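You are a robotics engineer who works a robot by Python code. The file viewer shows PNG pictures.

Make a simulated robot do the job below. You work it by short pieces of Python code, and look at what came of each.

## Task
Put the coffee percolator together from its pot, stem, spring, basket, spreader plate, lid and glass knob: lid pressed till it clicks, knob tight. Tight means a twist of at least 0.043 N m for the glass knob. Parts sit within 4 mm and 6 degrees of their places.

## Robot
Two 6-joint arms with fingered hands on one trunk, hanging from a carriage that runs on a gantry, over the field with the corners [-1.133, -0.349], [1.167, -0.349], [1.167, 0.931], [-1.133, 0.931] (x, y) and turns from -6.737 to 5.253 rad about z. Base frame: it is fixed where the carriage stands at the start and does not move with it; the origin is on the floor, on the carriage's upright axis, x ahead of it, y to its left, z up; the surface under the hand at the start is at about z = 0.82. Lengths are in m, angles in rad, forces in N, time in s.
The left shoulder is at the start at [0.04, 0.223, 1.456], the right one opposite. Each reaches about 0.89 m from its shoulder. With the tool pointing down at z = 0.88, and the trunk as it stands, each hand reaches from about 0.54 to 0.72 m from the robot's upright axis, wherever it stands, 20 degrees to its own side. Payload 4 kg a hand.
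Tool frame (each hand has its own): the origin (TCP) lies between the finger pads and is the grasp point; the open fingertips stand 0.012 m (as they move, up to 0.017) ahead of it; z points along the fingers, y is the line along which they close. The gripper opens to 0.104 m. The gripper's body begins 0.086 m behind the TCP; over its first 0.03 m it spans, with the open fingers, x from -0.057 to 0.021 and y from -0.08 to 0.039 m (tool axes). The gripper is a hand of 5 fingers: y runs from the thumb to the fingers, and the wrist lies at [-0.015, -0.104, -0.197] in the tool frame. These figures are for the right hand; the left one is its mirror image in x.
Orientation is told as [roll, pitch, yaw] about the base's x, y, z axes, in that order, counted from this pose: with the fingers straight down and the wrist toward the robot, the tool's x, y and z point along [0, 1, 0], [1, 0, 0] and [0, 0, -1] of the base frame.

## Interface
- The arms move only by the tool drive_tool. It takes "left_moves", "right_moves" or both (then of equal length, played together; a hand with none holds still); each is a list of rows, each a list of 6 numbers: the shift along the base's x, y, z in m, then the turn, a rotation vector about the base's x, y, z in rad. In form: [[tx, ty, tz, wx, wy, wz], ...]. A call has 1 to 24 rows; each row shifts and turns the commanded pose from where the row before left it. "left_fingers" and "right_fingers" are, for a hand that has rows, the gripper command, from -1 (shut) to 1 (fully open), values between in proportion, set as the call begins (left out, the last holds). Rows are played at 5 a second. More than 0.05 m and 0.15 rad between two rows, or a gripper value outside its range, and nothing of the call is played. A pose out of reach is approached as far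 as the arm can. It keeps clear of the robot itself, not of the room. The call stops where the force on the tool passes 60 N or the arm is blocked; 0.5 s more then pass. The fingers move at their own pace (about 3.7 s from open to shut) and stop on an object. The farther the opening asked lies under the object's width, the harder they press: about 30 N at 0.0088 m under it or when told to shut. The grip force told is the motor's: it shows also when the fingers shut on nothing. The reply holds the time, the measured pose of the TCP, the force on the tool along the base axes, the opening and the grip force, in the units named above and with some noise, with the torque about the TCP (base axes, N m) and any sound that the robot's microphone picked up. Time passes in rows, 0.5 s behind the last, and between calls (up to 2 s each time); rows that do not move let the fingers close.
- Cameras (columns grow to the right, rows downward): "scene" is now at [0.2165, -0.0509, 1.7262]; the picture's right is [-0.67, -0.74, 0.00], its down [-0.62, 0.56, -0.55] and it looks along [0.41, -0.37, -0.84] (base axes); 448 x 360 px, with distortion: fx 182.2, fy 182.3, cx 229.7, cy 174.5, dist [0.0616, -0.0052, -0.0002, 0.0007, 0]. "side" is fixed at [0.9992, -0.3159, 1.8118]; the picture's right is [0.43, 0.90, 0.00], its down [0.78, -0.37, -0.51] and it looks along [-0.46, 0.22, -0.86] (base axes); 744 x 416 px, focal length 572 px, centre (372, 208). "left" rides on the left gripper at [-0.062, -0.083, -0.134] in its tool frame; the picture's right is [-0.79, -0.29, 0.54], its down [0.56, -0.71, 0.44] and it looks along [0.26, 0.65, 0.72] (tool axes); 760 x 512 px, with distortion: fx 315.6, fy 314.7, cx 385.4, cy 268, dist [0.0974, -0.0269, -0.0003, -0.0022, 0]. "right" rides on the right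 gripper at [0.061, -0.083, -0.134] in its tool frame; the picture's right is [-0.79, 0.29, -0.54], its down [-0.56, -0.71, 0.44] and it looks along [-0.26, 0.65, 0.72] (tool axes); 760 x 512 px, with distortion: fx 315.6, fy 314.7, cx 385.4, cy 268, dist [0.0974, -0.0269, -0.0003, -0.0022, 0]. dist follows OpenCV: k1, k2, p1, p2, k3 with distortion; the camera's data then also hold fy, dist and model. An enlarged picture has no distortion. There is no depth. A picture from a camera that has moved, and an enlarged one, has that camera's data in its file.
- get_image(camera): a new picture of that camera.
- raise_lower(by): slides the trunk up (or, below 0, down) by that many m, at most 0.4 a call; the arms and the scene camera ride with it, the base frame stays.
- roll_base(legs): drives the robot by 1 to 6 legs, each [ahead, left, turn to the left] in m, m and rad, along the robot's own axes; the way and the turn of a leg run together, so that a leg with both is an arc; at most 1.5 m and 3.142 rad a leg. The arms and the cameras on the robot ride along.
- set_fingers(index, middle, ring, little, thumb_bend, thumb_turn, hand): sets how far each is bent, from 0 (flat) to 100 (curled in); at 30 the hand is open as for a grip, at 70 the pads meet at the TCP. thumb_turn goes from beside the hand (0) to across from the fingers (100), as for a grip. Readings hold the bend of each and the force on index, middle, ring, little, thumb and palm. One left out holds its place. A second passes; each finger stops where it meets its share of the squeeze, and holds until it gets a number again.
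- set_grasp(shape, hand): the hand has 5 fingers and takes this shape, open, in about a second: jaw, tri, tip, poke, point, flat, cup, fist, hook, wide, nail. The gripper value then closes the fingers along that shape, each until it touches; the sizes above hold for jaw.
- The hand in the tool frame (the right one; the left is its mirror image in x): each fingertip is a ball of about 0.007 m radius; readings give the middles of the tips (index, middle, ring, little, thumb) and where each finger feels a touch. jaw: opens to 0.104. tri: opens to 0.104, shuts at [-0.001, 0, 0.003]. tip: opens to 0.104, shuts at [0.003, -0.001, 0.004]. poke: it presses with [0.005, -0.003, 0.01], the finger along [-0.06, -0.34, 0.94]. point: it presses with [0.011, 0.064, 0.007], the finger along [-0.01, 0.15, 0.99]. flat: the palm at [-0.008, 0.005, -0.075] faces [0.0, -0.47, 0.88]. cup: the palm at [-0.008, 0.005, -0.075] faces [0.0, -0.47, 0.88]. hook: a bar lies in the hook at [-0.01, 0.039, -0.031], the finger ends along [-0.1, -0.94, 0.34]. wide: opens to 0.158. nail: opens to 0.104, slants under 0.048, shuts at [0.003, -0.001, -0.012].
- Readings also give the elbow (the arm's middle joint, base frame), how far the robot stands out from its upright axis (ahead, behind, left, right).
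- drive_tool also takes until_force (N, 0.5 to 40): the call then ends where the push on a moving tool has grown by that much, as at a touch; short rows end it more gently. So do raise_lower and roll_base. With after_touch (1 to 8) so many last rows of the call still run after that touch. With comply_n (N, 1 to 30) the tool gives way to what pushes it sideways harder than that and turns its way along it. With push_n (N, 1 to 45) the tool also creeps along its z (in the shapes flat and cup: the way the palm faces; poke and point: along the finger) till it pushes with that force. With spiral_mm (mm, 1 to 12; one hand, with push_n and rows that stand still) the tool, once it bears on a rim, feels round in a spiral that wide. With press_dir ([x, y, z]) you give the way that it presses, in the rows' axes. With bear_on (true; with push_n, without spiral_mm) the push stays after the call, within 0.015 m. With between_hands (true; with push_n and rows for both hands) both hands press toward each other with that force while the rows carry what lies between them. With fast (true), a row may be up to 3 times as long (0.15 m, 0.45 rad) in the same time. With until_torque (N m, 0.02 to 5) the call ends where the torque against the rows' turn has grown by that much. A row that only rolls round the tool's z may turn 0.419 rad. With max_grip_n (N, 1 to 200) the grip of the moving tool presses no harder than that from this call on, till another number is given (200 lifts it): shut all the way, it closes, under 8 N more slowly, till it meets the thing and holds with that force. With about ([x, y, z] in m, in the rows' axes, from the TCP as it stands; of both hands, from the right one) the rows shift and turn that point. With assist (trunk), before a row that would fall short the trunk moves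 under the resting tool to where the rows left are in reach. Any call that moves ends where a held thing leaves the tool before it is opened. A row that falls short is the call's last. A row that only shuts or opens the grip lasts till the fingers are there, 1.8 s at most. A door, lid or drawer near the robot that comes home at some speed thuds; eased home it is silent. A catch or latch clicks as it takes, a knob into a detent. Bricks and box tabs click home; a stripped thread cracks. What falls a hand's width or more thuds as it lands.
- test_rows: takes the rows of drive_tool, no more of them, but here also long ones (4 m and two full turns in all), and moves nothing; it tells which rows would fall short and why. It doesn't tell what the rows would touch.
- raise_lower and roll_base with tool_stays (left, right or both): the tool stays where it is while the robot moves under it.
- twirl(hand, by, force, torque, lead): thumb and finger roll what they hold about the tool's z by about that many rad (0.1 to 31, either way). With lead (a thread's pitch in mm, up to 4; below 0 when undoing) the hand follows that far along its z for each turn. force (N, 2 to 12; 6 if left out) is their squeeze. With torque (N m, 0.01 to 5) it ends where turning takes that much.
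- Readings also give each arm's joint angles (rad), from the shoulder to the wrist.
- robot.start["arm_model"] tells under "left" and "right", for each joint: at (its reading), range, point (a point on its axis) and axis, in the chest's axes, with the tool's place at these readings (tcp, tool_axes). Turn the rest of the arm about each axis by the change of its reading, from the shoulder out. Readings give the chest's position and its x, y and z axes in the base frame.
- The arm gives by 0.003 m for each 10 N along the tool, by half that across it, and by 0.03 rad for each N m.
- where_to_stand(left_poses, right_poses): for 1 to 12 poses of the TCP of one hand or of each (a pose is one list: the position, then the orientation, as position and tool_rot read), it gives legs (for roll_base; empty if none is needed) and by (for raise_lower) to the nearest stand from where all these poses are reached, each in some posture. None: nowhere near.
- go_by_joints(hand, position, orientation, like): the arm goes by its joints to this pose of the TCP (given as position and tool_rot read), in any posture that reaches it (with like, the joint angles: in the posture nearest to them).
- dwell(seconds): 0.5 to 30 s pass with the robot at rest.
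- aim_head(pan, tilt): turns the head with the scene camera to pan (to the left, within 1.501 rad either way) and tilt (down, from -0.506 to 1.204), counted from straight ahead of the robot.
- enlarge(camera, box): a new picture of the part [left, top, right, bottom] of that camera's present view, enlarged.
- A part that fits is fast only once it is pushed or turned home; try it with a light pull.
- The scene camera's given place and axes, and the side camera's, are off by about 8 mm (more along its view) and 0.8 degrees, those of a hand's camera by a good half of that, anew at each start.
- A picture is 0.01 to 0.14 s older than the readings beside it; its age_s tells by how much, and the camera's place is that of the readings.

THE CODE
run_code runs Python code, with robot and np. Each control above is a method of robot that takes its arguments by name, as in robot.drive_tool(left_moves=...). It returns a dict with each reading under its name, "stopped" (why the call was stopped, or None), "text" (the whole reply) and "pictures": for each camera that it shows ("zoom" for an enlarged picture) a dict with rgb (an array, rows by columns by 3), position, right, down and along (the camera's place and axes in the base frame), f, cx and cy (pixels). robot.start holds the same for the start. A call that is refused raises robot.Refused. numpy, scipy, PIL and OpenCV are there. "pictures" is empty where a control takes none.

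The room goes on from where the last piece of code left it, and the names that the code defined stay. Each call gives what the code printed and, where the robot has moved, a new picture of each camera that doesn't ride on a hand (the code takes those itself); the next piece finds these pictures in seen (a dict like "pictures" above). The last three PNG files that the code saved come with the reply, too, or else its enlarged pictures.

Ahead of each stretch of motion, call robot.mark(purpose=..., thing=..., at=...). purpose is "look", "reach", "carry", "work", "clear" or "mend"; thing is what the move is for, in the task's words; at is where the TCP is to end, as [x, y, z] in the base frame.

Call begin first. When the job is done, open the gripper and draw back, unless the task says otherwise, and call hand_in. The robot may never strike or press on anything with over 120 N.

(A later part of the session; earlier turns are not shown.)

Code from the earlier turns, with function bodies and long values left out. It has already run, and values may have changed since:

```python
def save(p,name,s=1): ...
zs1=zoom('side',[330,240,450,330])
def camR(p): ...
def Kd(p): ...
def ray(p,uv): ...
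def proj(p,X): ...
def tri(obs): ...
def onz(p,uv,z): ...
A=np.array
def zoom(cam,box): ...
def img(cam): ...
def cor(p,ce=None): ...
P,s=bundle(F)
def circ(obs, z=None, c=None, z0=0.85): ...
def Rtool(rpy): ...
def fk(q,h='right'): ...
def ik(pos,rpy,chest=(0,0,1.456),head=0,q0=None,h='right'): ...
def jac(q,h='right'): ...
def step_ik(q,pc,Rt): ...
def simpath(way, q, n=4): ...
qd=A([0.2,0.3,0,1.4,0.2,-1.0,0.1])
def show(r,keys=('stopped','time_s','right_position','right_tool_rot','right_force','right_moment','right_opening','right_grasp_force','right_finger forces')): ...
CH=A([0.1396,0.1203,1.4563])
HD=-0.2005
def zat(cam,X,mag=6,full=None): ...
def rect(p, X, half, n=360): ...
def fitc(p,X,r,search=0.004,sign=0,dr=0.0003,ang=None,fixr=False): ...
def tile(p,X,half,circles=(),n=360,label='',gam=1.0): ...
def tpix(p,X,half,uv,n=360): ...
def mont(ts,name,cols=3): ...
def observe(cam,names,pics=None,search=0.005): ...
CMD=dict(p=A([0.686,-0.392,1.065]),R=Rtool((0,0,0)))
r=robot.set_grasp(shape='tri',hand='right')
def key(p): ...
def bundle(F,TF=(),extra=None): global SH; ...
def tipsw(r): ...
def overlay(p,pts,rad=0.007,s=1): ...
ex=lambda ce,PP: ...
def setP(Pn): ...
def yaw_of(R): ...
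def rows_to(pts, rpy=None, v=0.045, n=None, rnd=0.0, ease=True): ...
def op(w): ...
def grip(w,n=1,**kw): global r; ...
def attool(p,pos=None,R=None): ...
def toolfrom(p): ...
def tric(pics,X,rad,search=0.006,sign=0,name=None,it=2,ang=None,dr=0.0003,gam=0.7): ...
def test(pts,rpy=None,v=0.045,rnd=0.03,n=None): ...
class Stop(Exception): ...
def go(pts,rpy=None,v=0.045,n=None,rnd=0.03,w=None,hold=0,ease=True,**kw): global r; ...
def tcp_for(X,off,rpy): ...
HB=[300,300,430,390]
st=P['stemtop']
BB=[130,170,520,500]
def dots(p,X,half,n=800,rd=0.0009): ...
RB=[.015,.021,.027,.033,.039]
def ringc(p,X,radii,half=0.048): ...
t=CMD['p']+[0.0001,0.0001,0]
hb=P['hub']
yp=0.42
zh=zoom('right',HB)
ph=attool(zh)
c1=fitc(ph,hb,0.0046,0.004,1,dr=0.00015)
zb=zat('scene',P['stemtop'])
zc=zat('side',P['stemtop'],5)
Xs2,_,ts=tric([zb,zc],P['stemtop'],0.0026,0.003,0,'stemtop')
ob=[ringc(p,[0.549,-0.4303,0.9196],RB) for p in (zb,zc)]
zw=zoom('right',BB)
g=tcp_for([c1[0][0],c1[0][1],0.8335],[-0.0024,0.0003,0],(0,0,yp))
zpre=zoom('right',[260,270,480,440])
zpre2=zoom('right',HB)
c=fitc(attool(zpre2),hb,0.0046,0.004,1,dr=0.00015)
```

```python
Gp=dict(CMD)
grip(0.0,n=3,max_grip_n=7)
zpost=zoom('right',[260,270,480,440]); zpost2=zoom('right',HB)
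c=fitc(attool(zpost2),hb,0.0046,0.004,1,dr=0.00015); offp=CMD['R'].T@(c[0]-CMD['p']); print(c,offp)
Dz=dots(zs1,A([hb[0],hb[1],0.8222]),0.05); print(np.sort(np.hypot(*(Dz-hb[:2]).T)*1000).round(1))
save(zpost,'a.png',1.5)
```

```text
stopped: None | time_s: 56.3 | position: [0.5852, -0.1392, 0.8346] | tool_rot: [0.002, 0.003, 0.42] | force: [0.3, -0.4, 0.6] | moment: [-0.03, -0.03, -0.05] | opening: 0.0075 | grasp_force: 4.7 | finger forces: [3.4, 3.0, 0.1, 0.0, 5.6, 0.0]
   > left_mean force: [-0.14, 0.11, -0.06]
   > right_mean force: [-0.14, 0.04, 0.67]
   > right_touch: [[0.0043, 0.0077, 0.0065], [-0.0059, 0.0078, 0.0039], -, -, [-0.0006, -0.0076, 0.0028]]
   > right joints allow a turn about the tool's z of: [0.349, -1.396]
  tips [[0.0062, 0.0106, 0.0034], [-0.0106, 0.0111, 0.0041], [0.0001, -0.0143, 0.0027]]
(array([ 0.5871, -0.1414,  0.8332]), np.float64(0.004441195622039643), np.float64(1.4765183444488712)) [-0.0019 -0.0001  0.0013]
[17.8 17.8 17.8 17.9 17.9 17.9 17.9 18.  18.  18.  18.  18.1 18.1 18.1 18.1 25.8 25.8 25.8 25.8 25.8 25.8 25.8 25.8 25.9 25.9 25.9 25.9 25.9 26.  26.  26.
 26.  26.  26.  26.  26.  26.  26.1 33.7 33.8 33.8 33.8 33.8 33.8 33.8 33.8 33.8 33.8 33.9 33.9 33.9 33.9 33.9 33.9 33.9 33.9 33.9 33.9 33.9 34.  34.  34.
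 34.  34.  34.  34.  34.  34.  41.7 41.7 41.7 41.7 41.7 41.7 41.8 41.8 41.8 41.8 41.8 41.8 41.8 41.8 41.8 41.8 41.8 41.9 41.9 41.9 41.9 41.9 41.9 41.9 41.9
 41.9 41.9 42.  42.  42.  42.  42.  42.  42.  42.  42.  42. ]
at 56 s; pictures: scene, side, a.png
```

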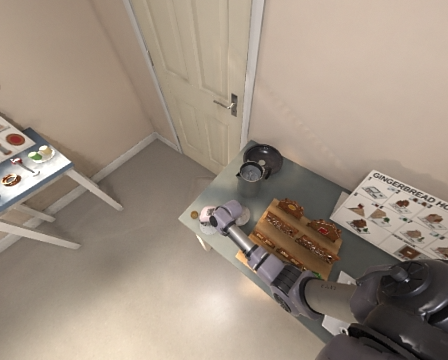

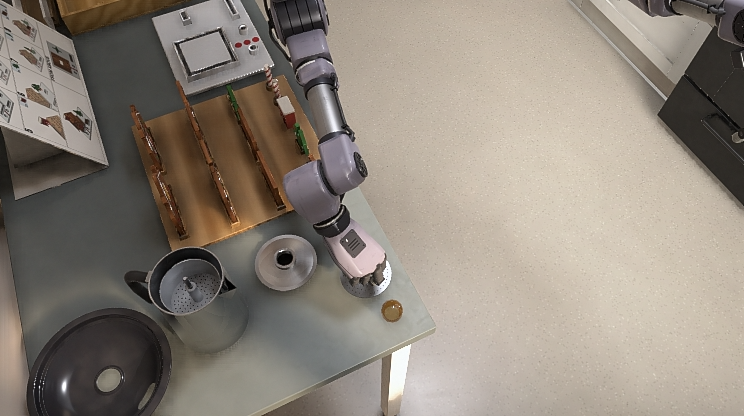

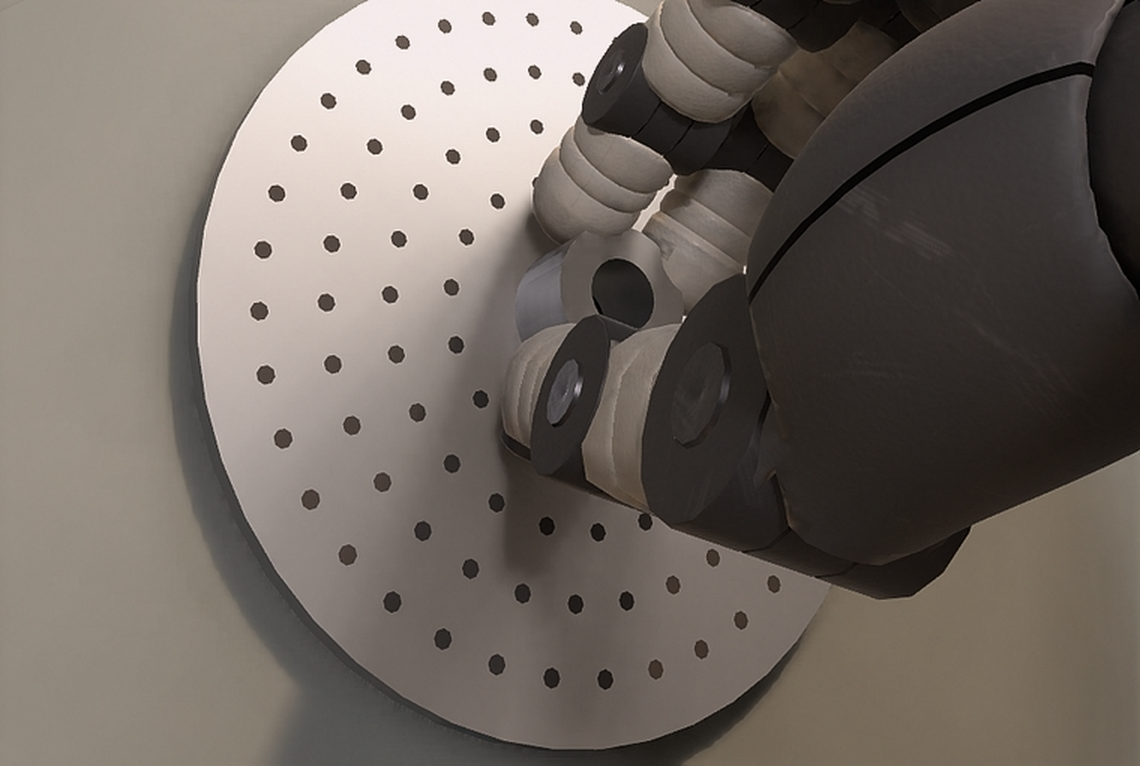

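```python
RP=[.018,.026,.034,.042]
robot.mark(purpose='carry',thing='spreader plate',at=[st[0],st[1],0.985])
def inhand_plate(p,C):
    o=ringc(attool(p,C['p'],C['R']),C['p']+C['R']@A([-0.002,0,0.012]),RP,0.05); X=onz(cor(o[0]),o[1],C['p'][2]-0.012); return C['R'].T@(X-C['p'])
i0=inhand_plate(zpost,Gp)
go([CMD['p']+[0,0,0.02]],v=0.012)
i1=inhand_plate(zoom('right',[260,270,480,440]),CMD); print(i0,i1)
if np.linalg.norm(i1-i0)>0.0008: raise Stop('slipped')
h=tcp_for([0.5487,-0.4305,1.022],[i1[0],i1[1],0],(0,0,0))
go([[CMD['p'][0],CMD['p'][1]-0.02,0.91],[0.572,-0.275,1.035],h+[0.004,0.025,0.012],h],(0,0,0),v=0.035,rnd=0.05,hold=2)
zh=zoom('right',[260,270,480,440]); zw=zoom('right',BB); print(toolfrom(zh),inhand_plate(zh,CMD))
zb=zat('scene',st); zc=zat('side',st,4.5)
zt=CMD['p'][2]-0.012
ob=[ringc(p,[0.5487,-0.4303,zt],RP,0.05) for p in (attool(zh),zb,zc)]
print('plate',tri([(cor(p),uv) for p,uv in ob[1:]]))
for p in (attool(zw),zb,zc): print('rim',p['cam'],fitc(p,P['potrim'],0.0558,0.002,1,fixr=True))
save(zw,'a.png',1.5); save(zc,'b.png',1.5);save(zb['rgb'][60:300,82:366],'c.png',3)
```

```text
right 59 [ 0.5872 -0.1414  0.8225] scale 0.9804 mad 3e-05
stopped: None | time_s: 57.4 | position: [0.586, -0.1394, 0.8566] | tool_rot: [0.0, 0.003, 0.42] | force: [0.4, 0.7, -0.4] | moment: [-0.01, 0.01, 0.01] | opening: 0.0096 | grasp_force: 6.2 | finger forces: [2.8, 3.5, 0.0, 0.1, 6.2, 0.0]
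   > right_touch: [[0.0026, 0.0073, 0.0044], [-0.0058, 0.0078, 0.0044], -, -, [-0.0005, -0.0098, 0.0039]]
   > right joints allow a turn about the tool's z of: [0.349, -1.571]
  cmd [ 0.5864 -0.1396  0.8545] err mm [-0.3725  0.2374  2.1   ]
   right 58 [ 0.5876 -0.1412  0.8425] scale 0.9846 mad 8e-05
[-0.0019  0.0001  0.012 ] [-0.002   0.0005  0.012 ]
stopped: None | time_s: 60.4 | position: [0.5473, -0.429, 1.024] | tool_rot: [0.0, 0.001, -0.004] | force: [-0.7, 0.1, 0.4] | moment: [0.03, 0.01, 0.01] | opening: 0.0071 | grasp_force: 6.8 | finger forces: [3.6, 4.1, 0.0, 0.0, 7.3, 0.0]
   > left_mean force: [-0.07, 0.08, 0.34]
   > right_mean force: [0.13, -0.34, -0.73]
   > right_touch: [[0.0027, 0.008, 0.0047], [-0.006, 0.0081, 0.0039], -, -, [-0.0006, -0.0081, 0.0029]]
   > right joints allow a turn about the tool's z of: [2.618, -1.745]
  cmd [ 0.5482 -0.4285  1.022 ] err mm [-0.8931 -0.4581  2.    ]
   right 73 [ 0.5482 -0.4304  1.01  ] scale 0.9809 mad 5e-05
(array([ 0.5478, -0.4296,  1.023 ]), array([ 0.0001,  0.0014, -0.0028])) [-0.0019  0.      0.012 ]
   right 72 [ 0.5482 -0.4305  1.01  ] scale 0.981 mad 5e-05
   scene 86 [ 0.5475 -0.4312  1.01  ] scale 1.0019 mad 0.00013
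   side 67 [ 0.5489 -0.4325  1.01  ] scale 0.9941 mad 6e-05
plate (array([ 0.548 , -0.4326,  1.0081]), array([0.0001, 0.0001]))
rim right (array([ 0.5492, -0.429 ,  0.9914]), 0.0558, np.float64(1.1609152977060289))
rim scene (array([ 0.5477, -0.43  ,  0.9914]), 0.0558, np.float64(0.7376564334139049))
rim side (array([ 0.5471, -0.4303,  0.9914]), 0.0558, np.float64(1.161978007170125))
at 60 s; pictures: scene, side, a.png, b.png, c.png
```

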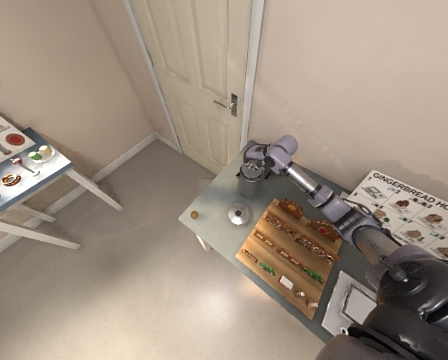

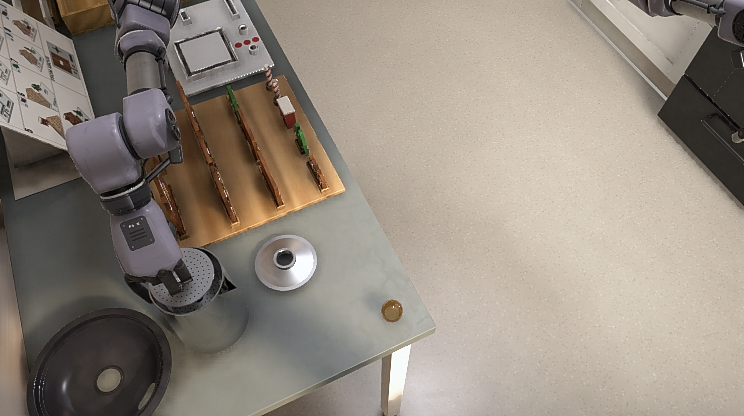

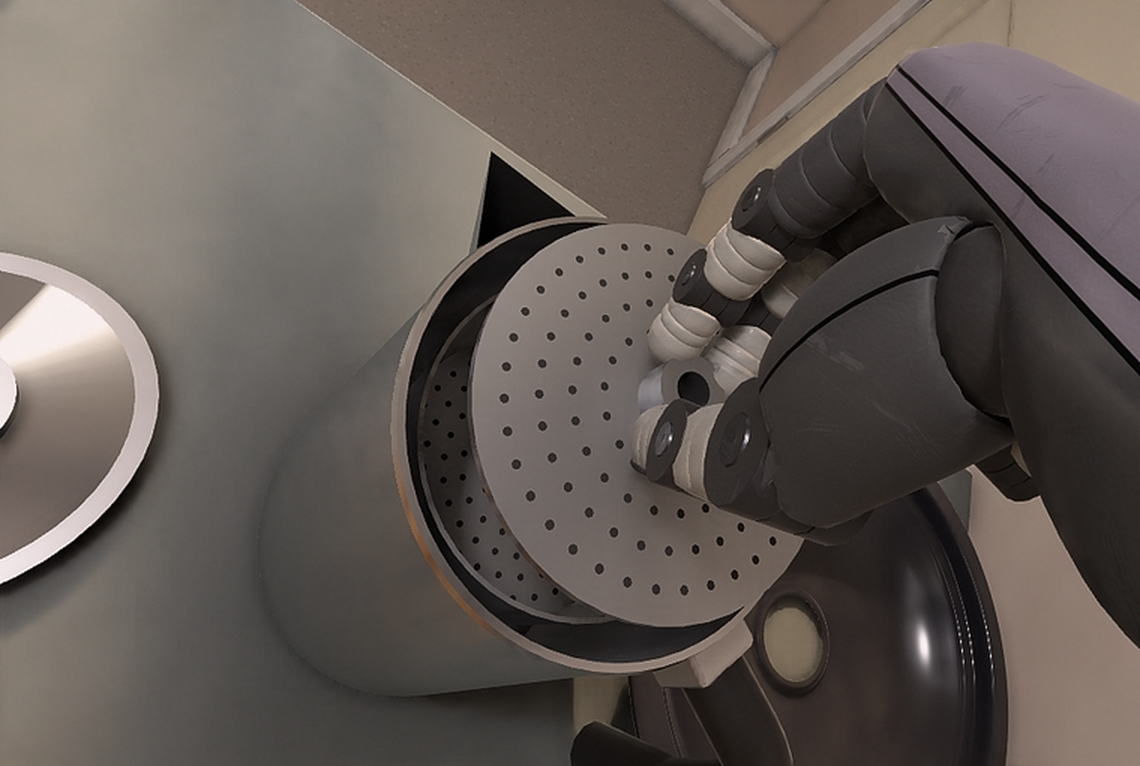

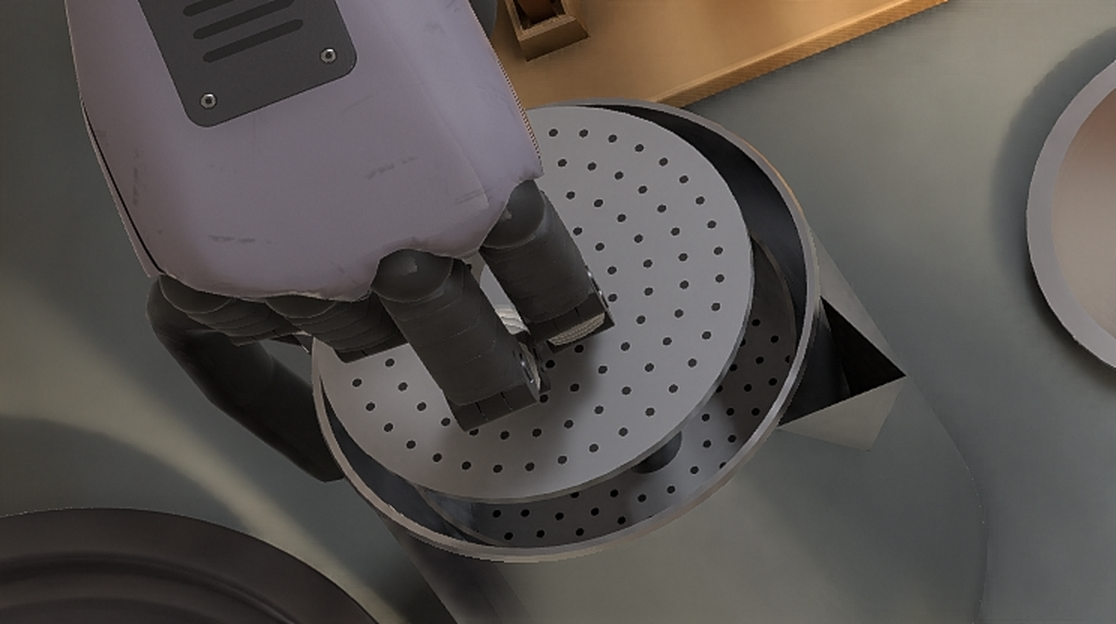

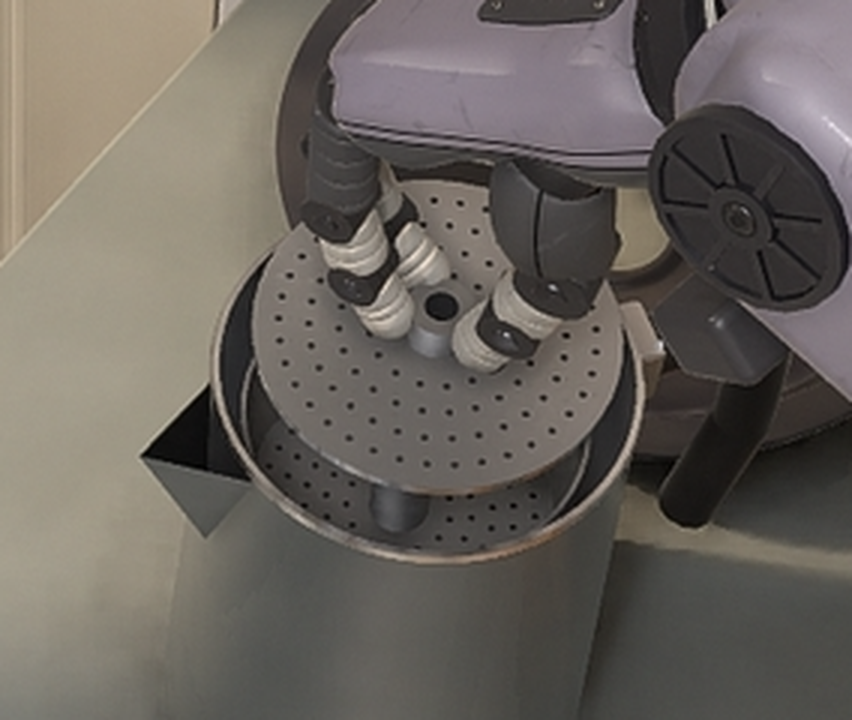

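```python
def plate_off(zt):
    zb=zat('scene',st); zc=zat('side',st,4.5)
    e=fitc(zb,P['potrim'],0.0558,0.002,1,fixr=True)[0]-P['potrim']; zb=dict(zb); zb['position']=zb['position']-e*0.7
    ob=[ringc(p,[0.5487,-0.4303,zt],RP,0.05) for p in (zb,zc)]
    X,er=tri([(cor(p),uv) for p,uv in ob]); print('plate',X,er,'scene err',e); return X
go([CMD['p']+[0.0011,0.0022,-0.002]],v=0.02)
X=plate_off(1.005); d=(st-X)[:2]; print(d*1000)
if np.linalg.norm(d)>0.0011: raise Stop('off')
go([[CMD['p'][0],CMD['p'][1],0.9815]],v=0.004,ease=False,until_force=2.5)
zw=zoom('right',BB); save(zw,'a.png',1.5)
zb=zat('scene',st); save(zb['rgb'][60:300,82:366],'b.png',3)
plate_off(CMD['p'][2]-0.014)
```

```text
stopped: None | time_s: 60.9 | position: [0.5481, -0.4272, 1.0212] | tool_rot: [0.0, 0.001, -0.004] | force: [-1.1, 0.0, -0.1] | moment: [0.03, -0.02, 0.02] | opening: 0.0073 | grasp_force: 7.0 | finger forces: [3.7, 4.2, 0.0, 0.1, 7.6, 0.0]
   > right_touch: [[0.0029, 0.007, 0.0044], [-0.0066, 0.0085, 0.004], -, -, [-0.0009, -0.0072, 0.0027]]
   > right joints allow a turn about the tool's z of: [2.618, -1.745]
  cmd [ 0.5493 -0.4263  1.02  ] err mm [-1.1931 -0.8581  1.2   ]
   scene 82 [ 0.5491 -0.4299  1.005 ] scale 1.0056 mad 0.00012
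   side 65 [ 0.5489 -0.4297  1.005 ] scale 0.9967 mad 6e-05
plate [ 0.549  -0.4296  1.0053] [0. 0.] scene err [ 0.0005 -0.0003  0.    ]
[-0.3138 -0.5844]
stopped: stopped in row 10 (right hand): the force on the tool changed by as much as was asked; the commanded pose now lies on the row's line, as far along as the tool got | time_s: 63.5 | position: [0.5485, -0.4264, 0.9877] | tool_rot: [0.0, 0.001, -0.004] | force: [-1.1, 0.6, 0.4] | moment: [0.05, 0.02, 0.02] | opening: 0.0085 | grasp_force: 6.9 | finger forces: [4.2, 3.8, 0.0, 0.0, 8.3, 0.0]
   > right_touch: [[0.0025, 0.0067, 0.0036], [-0.0059, 0.0081, 0.0047], -, -, [-0.0002, -0.0095, 0.004]]
   > right joints allow a turn about the tool's z of: [2.967, -1.571]
   > stopped in row 10 (right hand): the force on the tool changed by as much as was asked; the commanded pose now lies on the row's line, as far along as the tool got
  cmd [ 0.5493 -0.4263  0.9877] err mm [-0.7931 -0.0581  0.    ]
   scene 71 [ 0.549  -0.4299  0.9737] scale 0.9974 mad 4e-05
   side 50 [ 0.5503 -0.4301  0.9737] scale 0.9976 mad 3e-05
plate [ 0.5495 -0.4305  0.9724] [0.0002 0.0002] scene err [0.0001 0.0009 0.    ]
at 64 s; pictures: scene, side, a.png, b.png
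```

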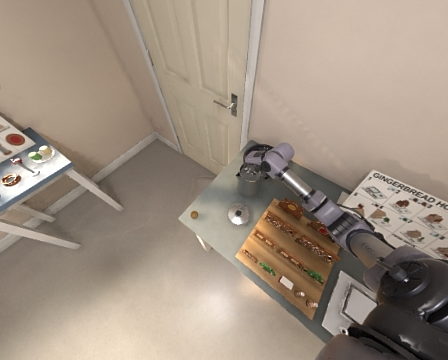

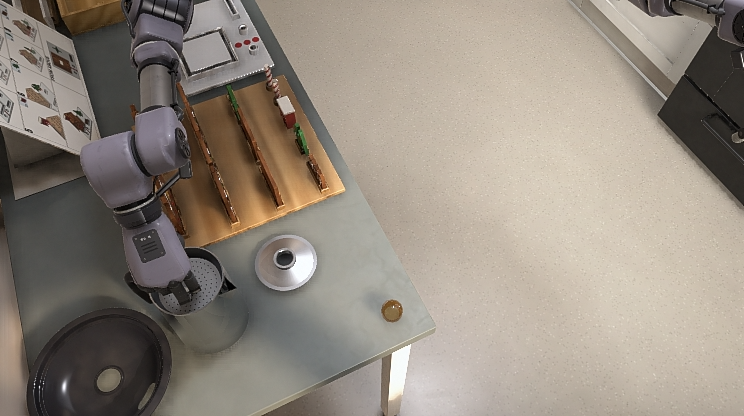

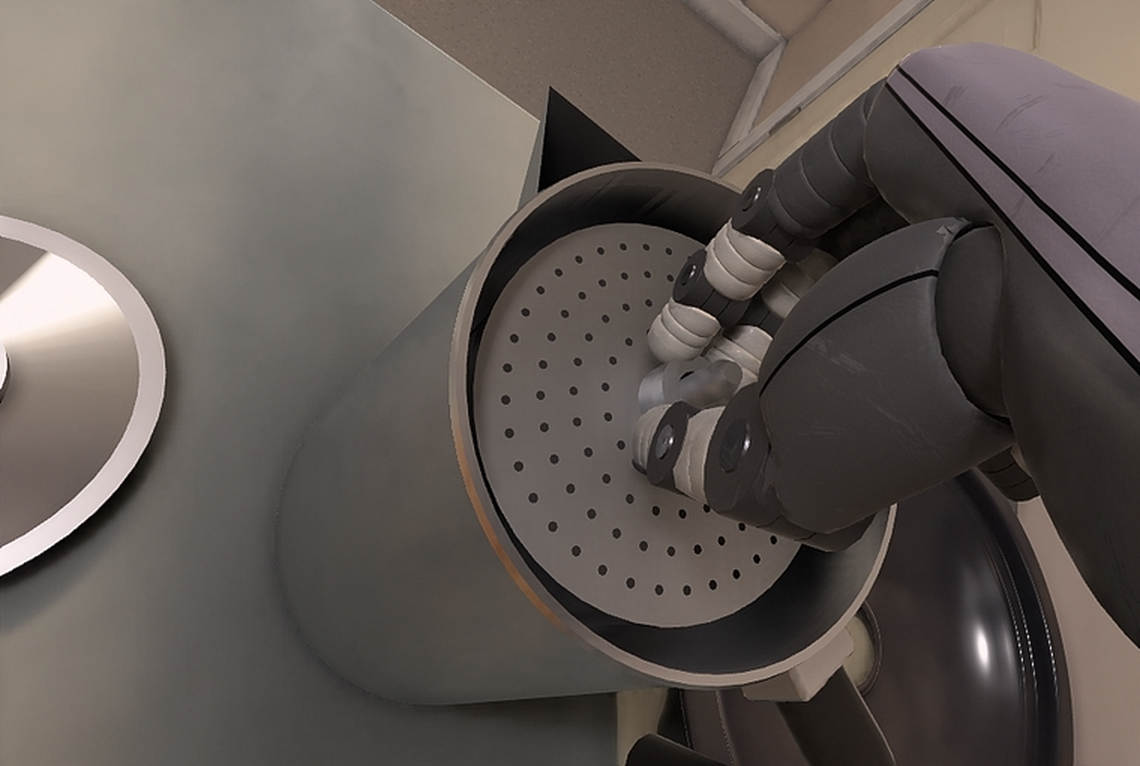

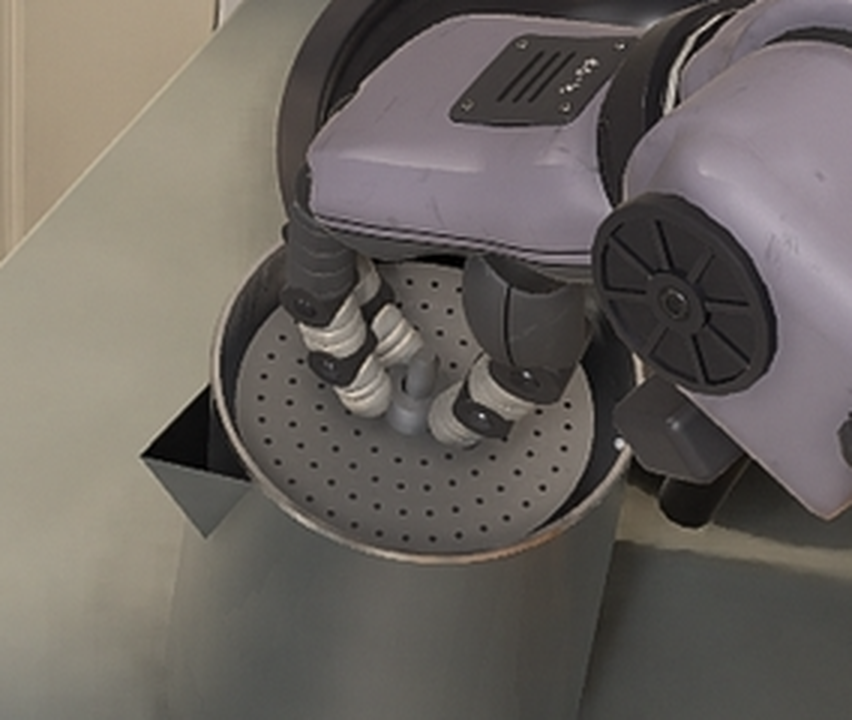

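```python
robot.mark(purpose='clear',thing='spreader plate',at=[0.549,-0.426,1.03])
grip(0.024)
if max(r['right_finger forces'])>1.0: raise Stop('still touching')
ld=P['lid']
robot.mark(purpose='reach',thing='lid',at=[ld[0],ld[1],0.845])
g=tcp_for([ld[0],ld[1],0.875],[-0.0008,0.0,0],(0,0,0))
print([ik(x,(0,0,0),CH,HD,qd)[2][3:].round(2) for x in [(ld[0],ld[1],0.845)]])
go([[CMD['p'][0],CMD['p'][1],1.015]],v=0.03)
go([[0.545,-0.41,1.035],[0.515,-0.30,1.025],[g[0],g[1],0.95],g],v=0.04,rnd=0.04,w=0.056,hold=1)
zh=zoom('right',[260,270,480,440]); ph=attool(zh); print(toolfrom(zh))
c1=fitc(ph,ld,0.0171,0.004,1,dr=0.0002); print(c1,CMD['R'].T@(c1[0]-CMD['p']))
plate_off(0.9724)
zb=zat('scene',P['stemtop']); zc=zat('side',P['stemtop'],5)
save(tile(ph,ld,0.03,[c1[:2]],n=600),'b.png'); save(zc,'c.png',1.5); zw=zoom('right',BB); save(zw,'a.png')
```

```text
stopped: None | time_s: 65.0 | position: [0.5485, -0.4258, 0.9888] | tool_rot: [0.0, 0.001, -0.004] | force: [0.0, 0.7, 0.5] | moment: [0.01, -0.01, -0.03] | opening: 0.0259 | grasp_force: 0.2 | finger forces: [0.2, 0.0, 0.1, 0.0, 0.1, 0.0]
   > left_mean force: [-0.06, 0.13, -0.08]
   > right_mean force: [0.02, 0.12, 0.53]
   > right joints allow a turn about the tool's z of: [2.967, -1.571]
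  tips [[0.0071, 0.0187, 0.0029], [-0.0092, 0.0184, 0.0045], [0.0001, -0.0198, 0.0029]]
[array([[ 0.12, -0.16,  1.12],
       [ 0.21, -0.18,  1.08],
       [ 0.4 , -0.29,  1.04],
       [ 0.43, -0.29,  1.  ]])]
stopped: None | time_s: 65.7 | position: [0.5469, -0.4247, 1.0146] | tool_rot: [-0.001, 0.001, -0.004] | force: [0.6, 0.0, 0.0] | moment: [0.0, 0.0, 0.01] | opening: 0.0247 | grasp_force: 0.0 | finger forces: [0.1, 0.0, 0.0, 0.0, 0.0, 0.0]
   > right joints allow a turn about the tool's z of: [2.793, -1.745]
  cmd [ 0.5493 -0.4263  1.015 ] err mm [-2.3931  1.6419 -0.4   ]
stopped: None | time_s: 67.9 | position: [0.5021, -0.2684, 0.8739] | tool_rot: [0.0, 0.001, -0.002] | force: [0.1, -1.1, -0.3] | moment: [0.01, 0.01, -0.01] | opening: 0.0543 | grasp_force: 0.1 | finger forces: [0.0, 0.1, 0.0, 0.0, 0.0, 0.0]
   > right joints allow a turn about the tool's z of: [3.142, -2.793]
  cmd [ 0.5032 -0.2692  0.875 ] err mm [-1.1201  0.7987 -1.1   ]
(array([ 0.503 , -0.2689,  0.8725]), array([-0.0013,  0.0035, -0.0016]))
(array([ 0.5013, -0.2695,  0.8449]), np.float64(0.0170373717216713), np.float64(0.48875539916872845)) [-0.0003 -0.0019  0.0301]
   scene 105 [ 0.5486 -0.43    0.9724] scale 1.0001 mad 3e-05
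   side 104 [ 0.5492 -0.4301  0.9724] scale 0.9975 mad 1e-05
plate [ 0.5488 -0.4303  0.9718] [0.0001 0.0001] scene err [0.0004 0.     0.    ]
at 68 s; pictures: scene, side, b.png, c.png, a.png
```

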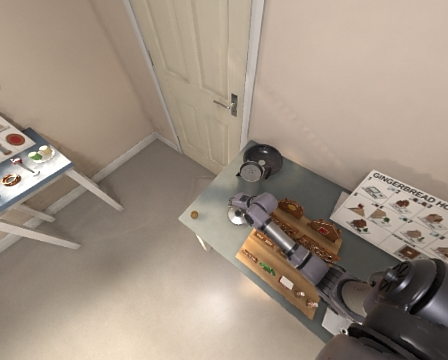

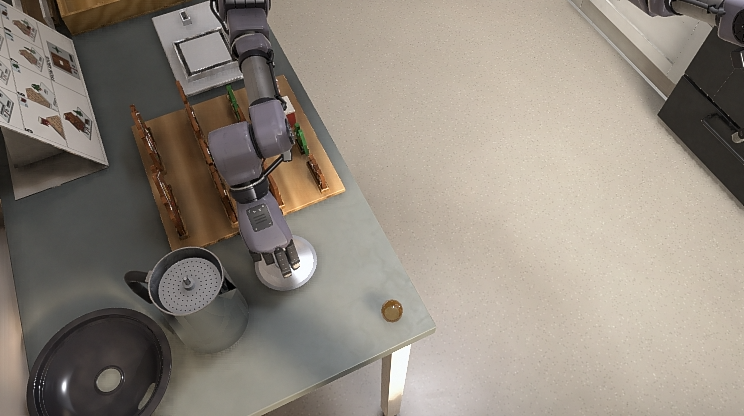

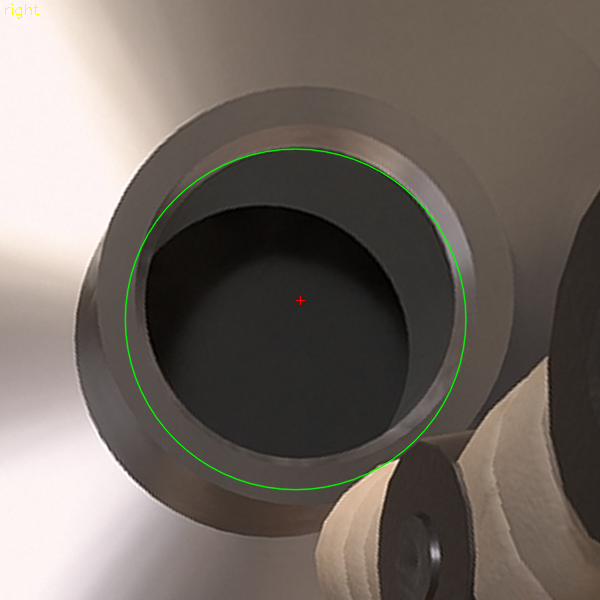

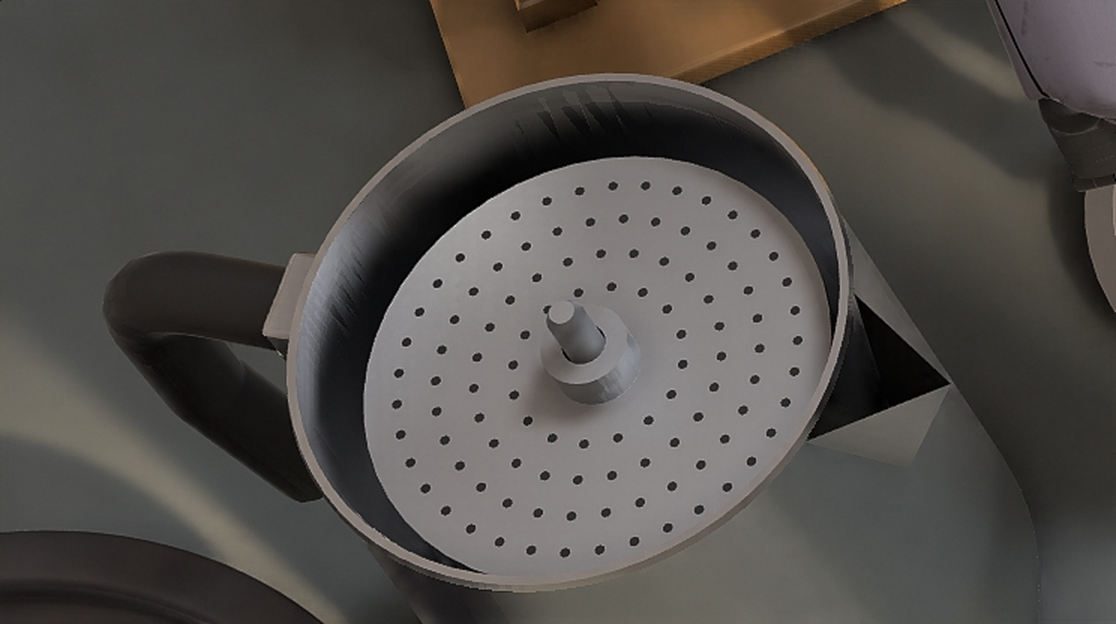

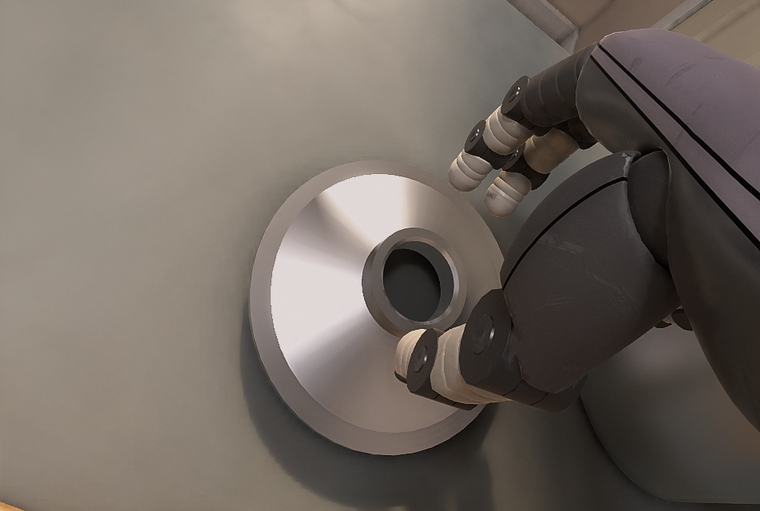

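```python
g=CMD['p']+[0.0003,-0.0005,0]
go([[g[0],g[1],0.853]],v=0.015,w=0.051)
go([[g[0],g[1],0.8425]],v=0.0025,ease=False,until_force=2.0)
LB=[220,250,500,490]
zpre=zoom('right',LB); Gl=dict(CMD)
grip(0.0,n=3,max_grip_n=12)
zpost=zoom('right',LB)
mont([zpre['rgb'],zpost['rgb']],'a.png',2)
for p in (zpre,zpost):
    c=fitc(attool(p),P['lidrim'],0.0589,0.003,0,fixr=False); print(c,CMD['R'].T@(c[0]-CMD['p']))
```

```text
stopped: None | time_s: 68.9 | position: [0.5032, -0.2706, 0.8519] | tool_rot: [0.0, 0.001, -0.002] | force: [-0.6, 0.2, -0.2] | moment: [0.01, 0.01, 0.0] | opening: 0.0513 | grasp_force: 0.1 | finger forces: [0.0, 0.1, 0.0, 0.1, 0.0, 0.0]
   > right joints allow a turn about the tool's z of: [3.142, -2.618]
  cmd [ 0.5035 -0.2697  0.853 ] err mm [-0.3201 -0.9013 -1.1   ]
stopped: stopped in row 5 (right hand): the force on the tool changed by as much as was asked; the commanded pose now lies on the row's line, as far along as the tool got | time_s: 70.4 | position: [0.5036, -0.2685, 0.845] | tool_rot: [-0.001, -0.001, -0.004] | force: [-1.1, 0.1, 1.1] | moment: [0.01, 0.0, 0.01] | opening: 0.0514 | grasp_force: 0.1 | finger forces: [0.0, 0.9, 0.0, 0.0, 0.0, 0.0]
   > right_touch: [-, [-0.0064, 0.0311, 0.0114], -, -, -]
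   > right joints allow a turn about the tool's z of: [3.142, -2.618]
   > stopped in row 5 (right hand): the force on the tool changed by as much as was asked; the commanded pose now lies on the row's line, as far along as the tool got
  cmd [ 0.5035 -0.2697  0.845 ] err mm [0.0799 1.1987 0.    ]
stopped: None | time_s: 73.8 | position: [0.5056, -0.2697, 0.8492] | tool_rot: [-0.002, -0.01, -0.001] | force: [2.8, 0.6, 6.2] | moment: [-0.04, -0.13, 0.06] | opening: 0.0288 | grasp_force: 11.9 | finger forces: [6.2, 10.8, 0.0, 0.0, 12.3, 0.1]
   > left_mean force: [0.06, -0.06, 0.13]
   > right_mean force: [1.87, 0.61, 4.69]
   > right_touch: [[0.0062, 0.0111, 0.0047], [-0.0063, 0.0125, 0.011], -, -, [0.0009, -0.0296, 0.0026]]
   > right joints allow a turn about the tool's z of: [3.142, -2.618]
  tips [[0.0077, 0.0163, 0.0047], [-0.0096, 0.0154, 0.0052], [-0.0014, -0.035, 0.0029]]
(array([ 0.5027, -0.2688,  0.8286]), np.float64(0.058650320764631676), np.float64(0.6881695944953823)) [ 0.0009 -0.0008  0.0164]
(array([ 0.5007, -0.2729,  0.8286]), np.float64(0.058855374037027744), np.float64(0.4326724026618938)) [-0.0032 -0.0028  0.0164]
at 74 s; pictures: scene, side, a.png
```

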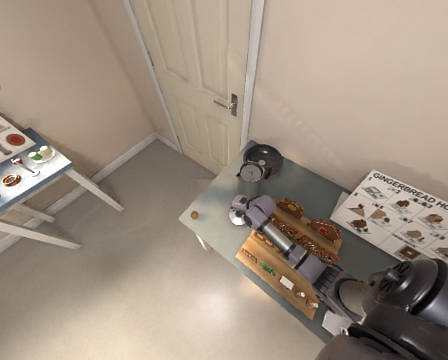

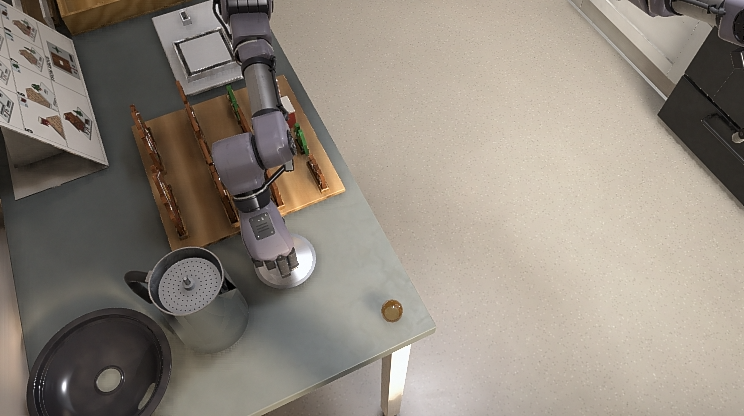

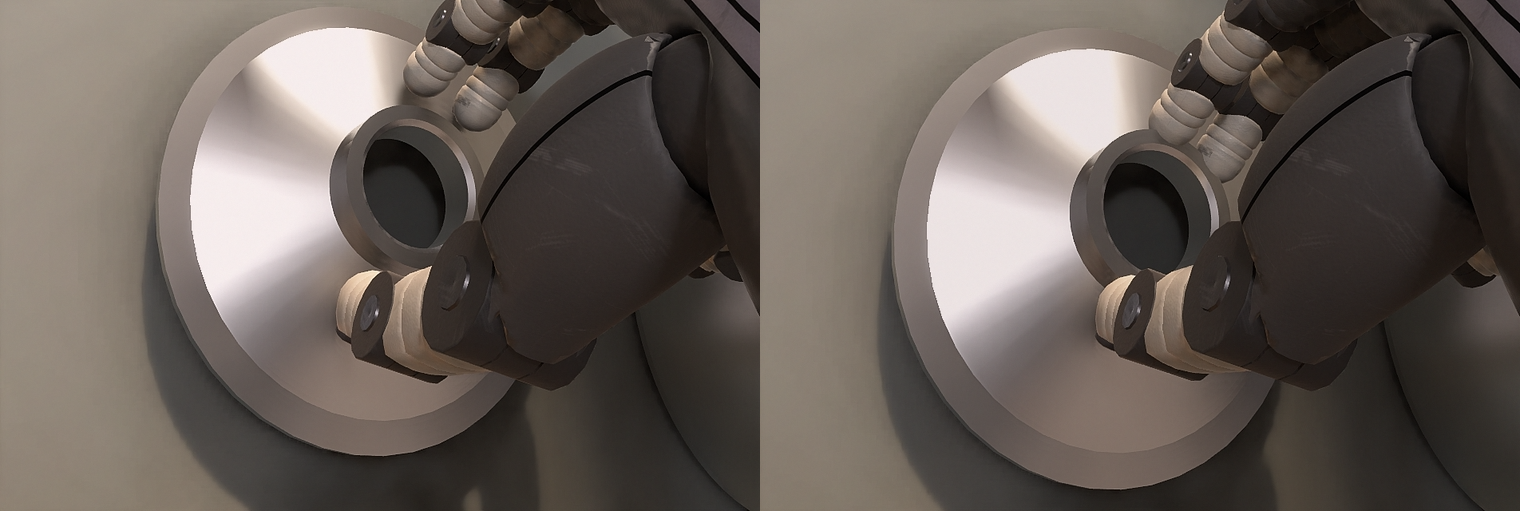

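```python
pr=P['potrim']
robot.mark(purpose='carry',thing='lid',at=[pr[0]+0.009,pr[1],1.012])
go([CMD['p']+[0,0,0.022]],v=0.012,hold=2); print(r['right_fingertips'])
zl=zoom('right',LB)
mont([zpost['rgb'],zl['rgb']],'a.png',2)
zb=zat('scene',CMD['p']); zc=zat('side',CMD['p'],5); save(zc,'b.png',1.5);save(zb['rgb'][60:300,82:366],'c.png',3)
```

```text
stopped: None | time_s: 75.1 | position: [0.5021, -0.2687, 0.8692] | tool_rot: [-0.002, 0.002, -0.003] | force: [0.4, -0.3, -0.7] | moment: [0.02, -0.02, 0.0] | opening: 0.0281 | grasp_force: 12.1 | finger forces: [6.2, 8.9, 0.0, 0.2, 12.7, 0.0]
   > left_mean force: [-0.09, 0.34, -0.34]
   > right_mean force: [-0.02, 0.07, -0.83]
   > right_touch: [[0.0063, 0.0111, 0.0042], [-0.0083, 0.0098, 0.0058], -, -, [0.001, -0.0288, 0.0034]]
   > right joints allow a turn about the tool's z of: [3.142, -2.793]
  cmd [ 0.5035 -0.2697  0.867 ] err mm [-1.4201  0.9987  2.2   ]
[[0.0077, 0.0163, 0.0047], [-0.0108, 0.014, 0.0047], [-0.0277, -0.0052, -0.0663], [-0.0433, -0.0079, -0.0703], [-0.0002, -0.0339, 0.0036]]
at 75 s; pictures: scene, side, a.png, b.png, c.png
```

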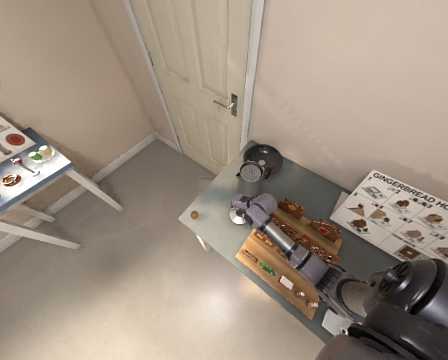

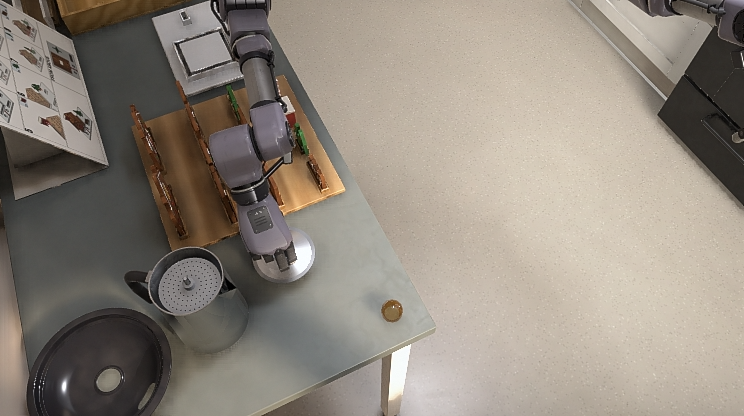

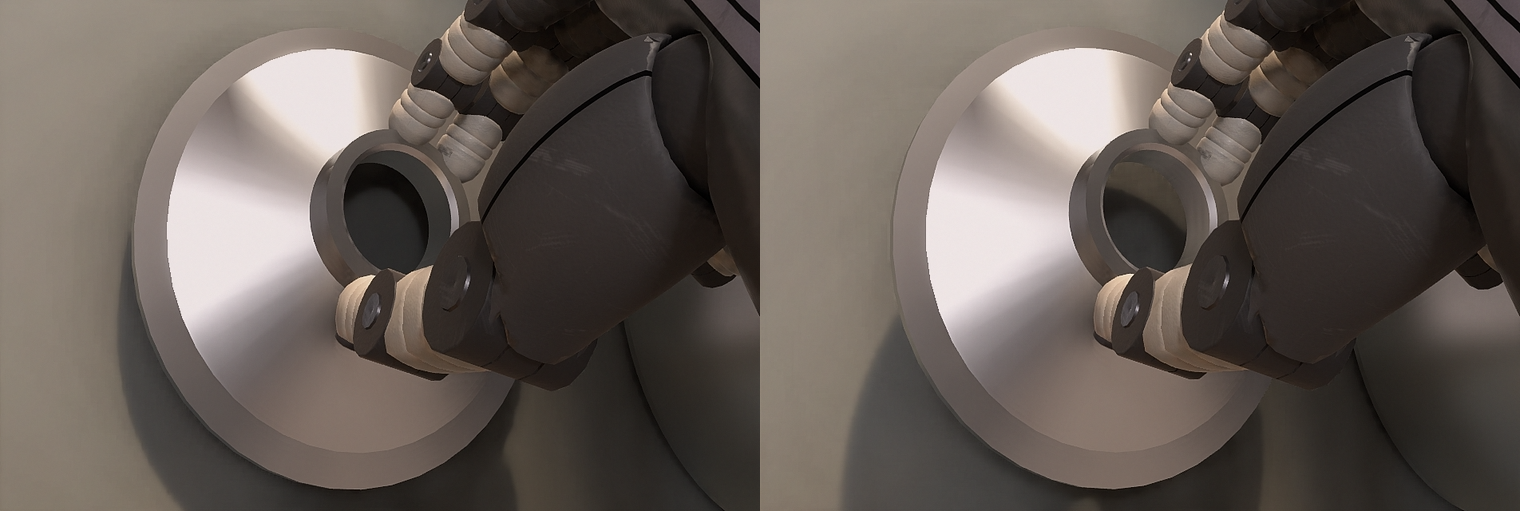

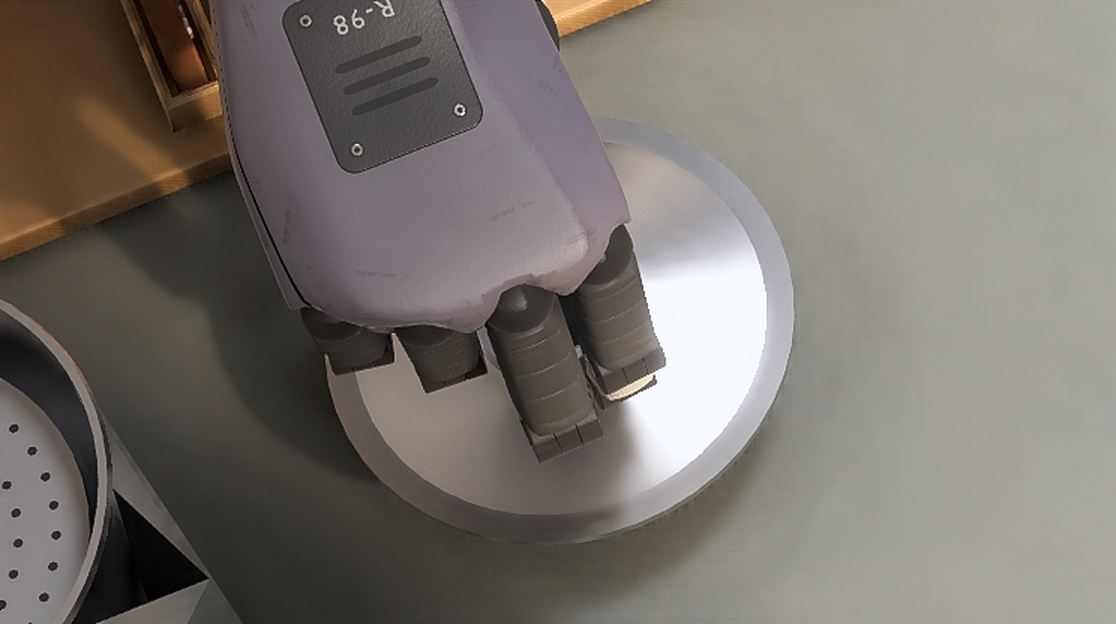

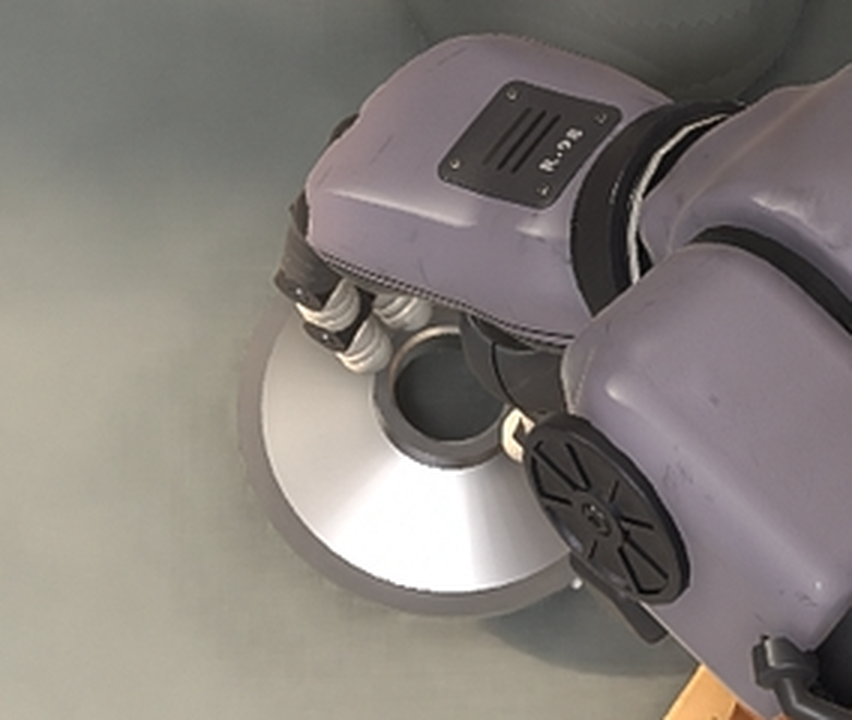

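```python
h=A([pr[0]+0.009+0.001,pr[1]+0.001,1.037])
go([[CMD['p'][0],CMD['p'][1],1.046],h+[-0.005,0.018,0.007],h],v=0.032,rnd=0.04,hold=2); print(r['right_fingertips'])
zl2=zoom('right',[190,240,500,510]); print(toolfrom(zl2))
zb=zat('scene',st); zc=zat('side',st,4.5); save(zl2,'a.png',1.5); save(zc,'b.png',1.5);save(zb['rgb'][60:300,82:366],'c.png',3)
```

```text
stopped: None | time_s: 78.0 | position: [0.5562, -0.4306, 1.0383] | tool_rot: [0.0, 0.002, -0.003] | force: [0.2, 0.6, -0.8] | moment: [0.01, 0.0, 0.02] | opening: 0.0283 | grasp_force: 11.7 | finger forces: [6.0, 8.9, 0.1, 0.1, 12.6, 0.0]
   > left_mean force: [-0.38, 0.09, -0.1]
   > right_mean force: [-0.03, -0.12, -0.83]
   > right_touch: [[0.0055, 0.0109, 0.0043], [-0.0085, 0.0096, 0.006], -, -, [0.002, -0.0289, 0.0028]]
   > right joints allow a turn about the tool's z of: [2.443, -1.745]
  cmd [ 0.557  -0.4293  1.037 ] err mm [-0.8112 -1.3294  1.3   ]
[[0.0077, 0.0163, 0.0047], [-0.0108, 0.014, 0.0047], [-0.0277, -0.0052, -0.0663], [-0.0431, -0.0073, -0.0711], [-0.0008, -0.0339, 0.0037]]
(array([ 0.5553, -0.4305,  1.0384]), array([-0.0001,  0.0022, -0.002 ]))
at 78 s; pictures: scene, side, a.png, b.png, c.png
```

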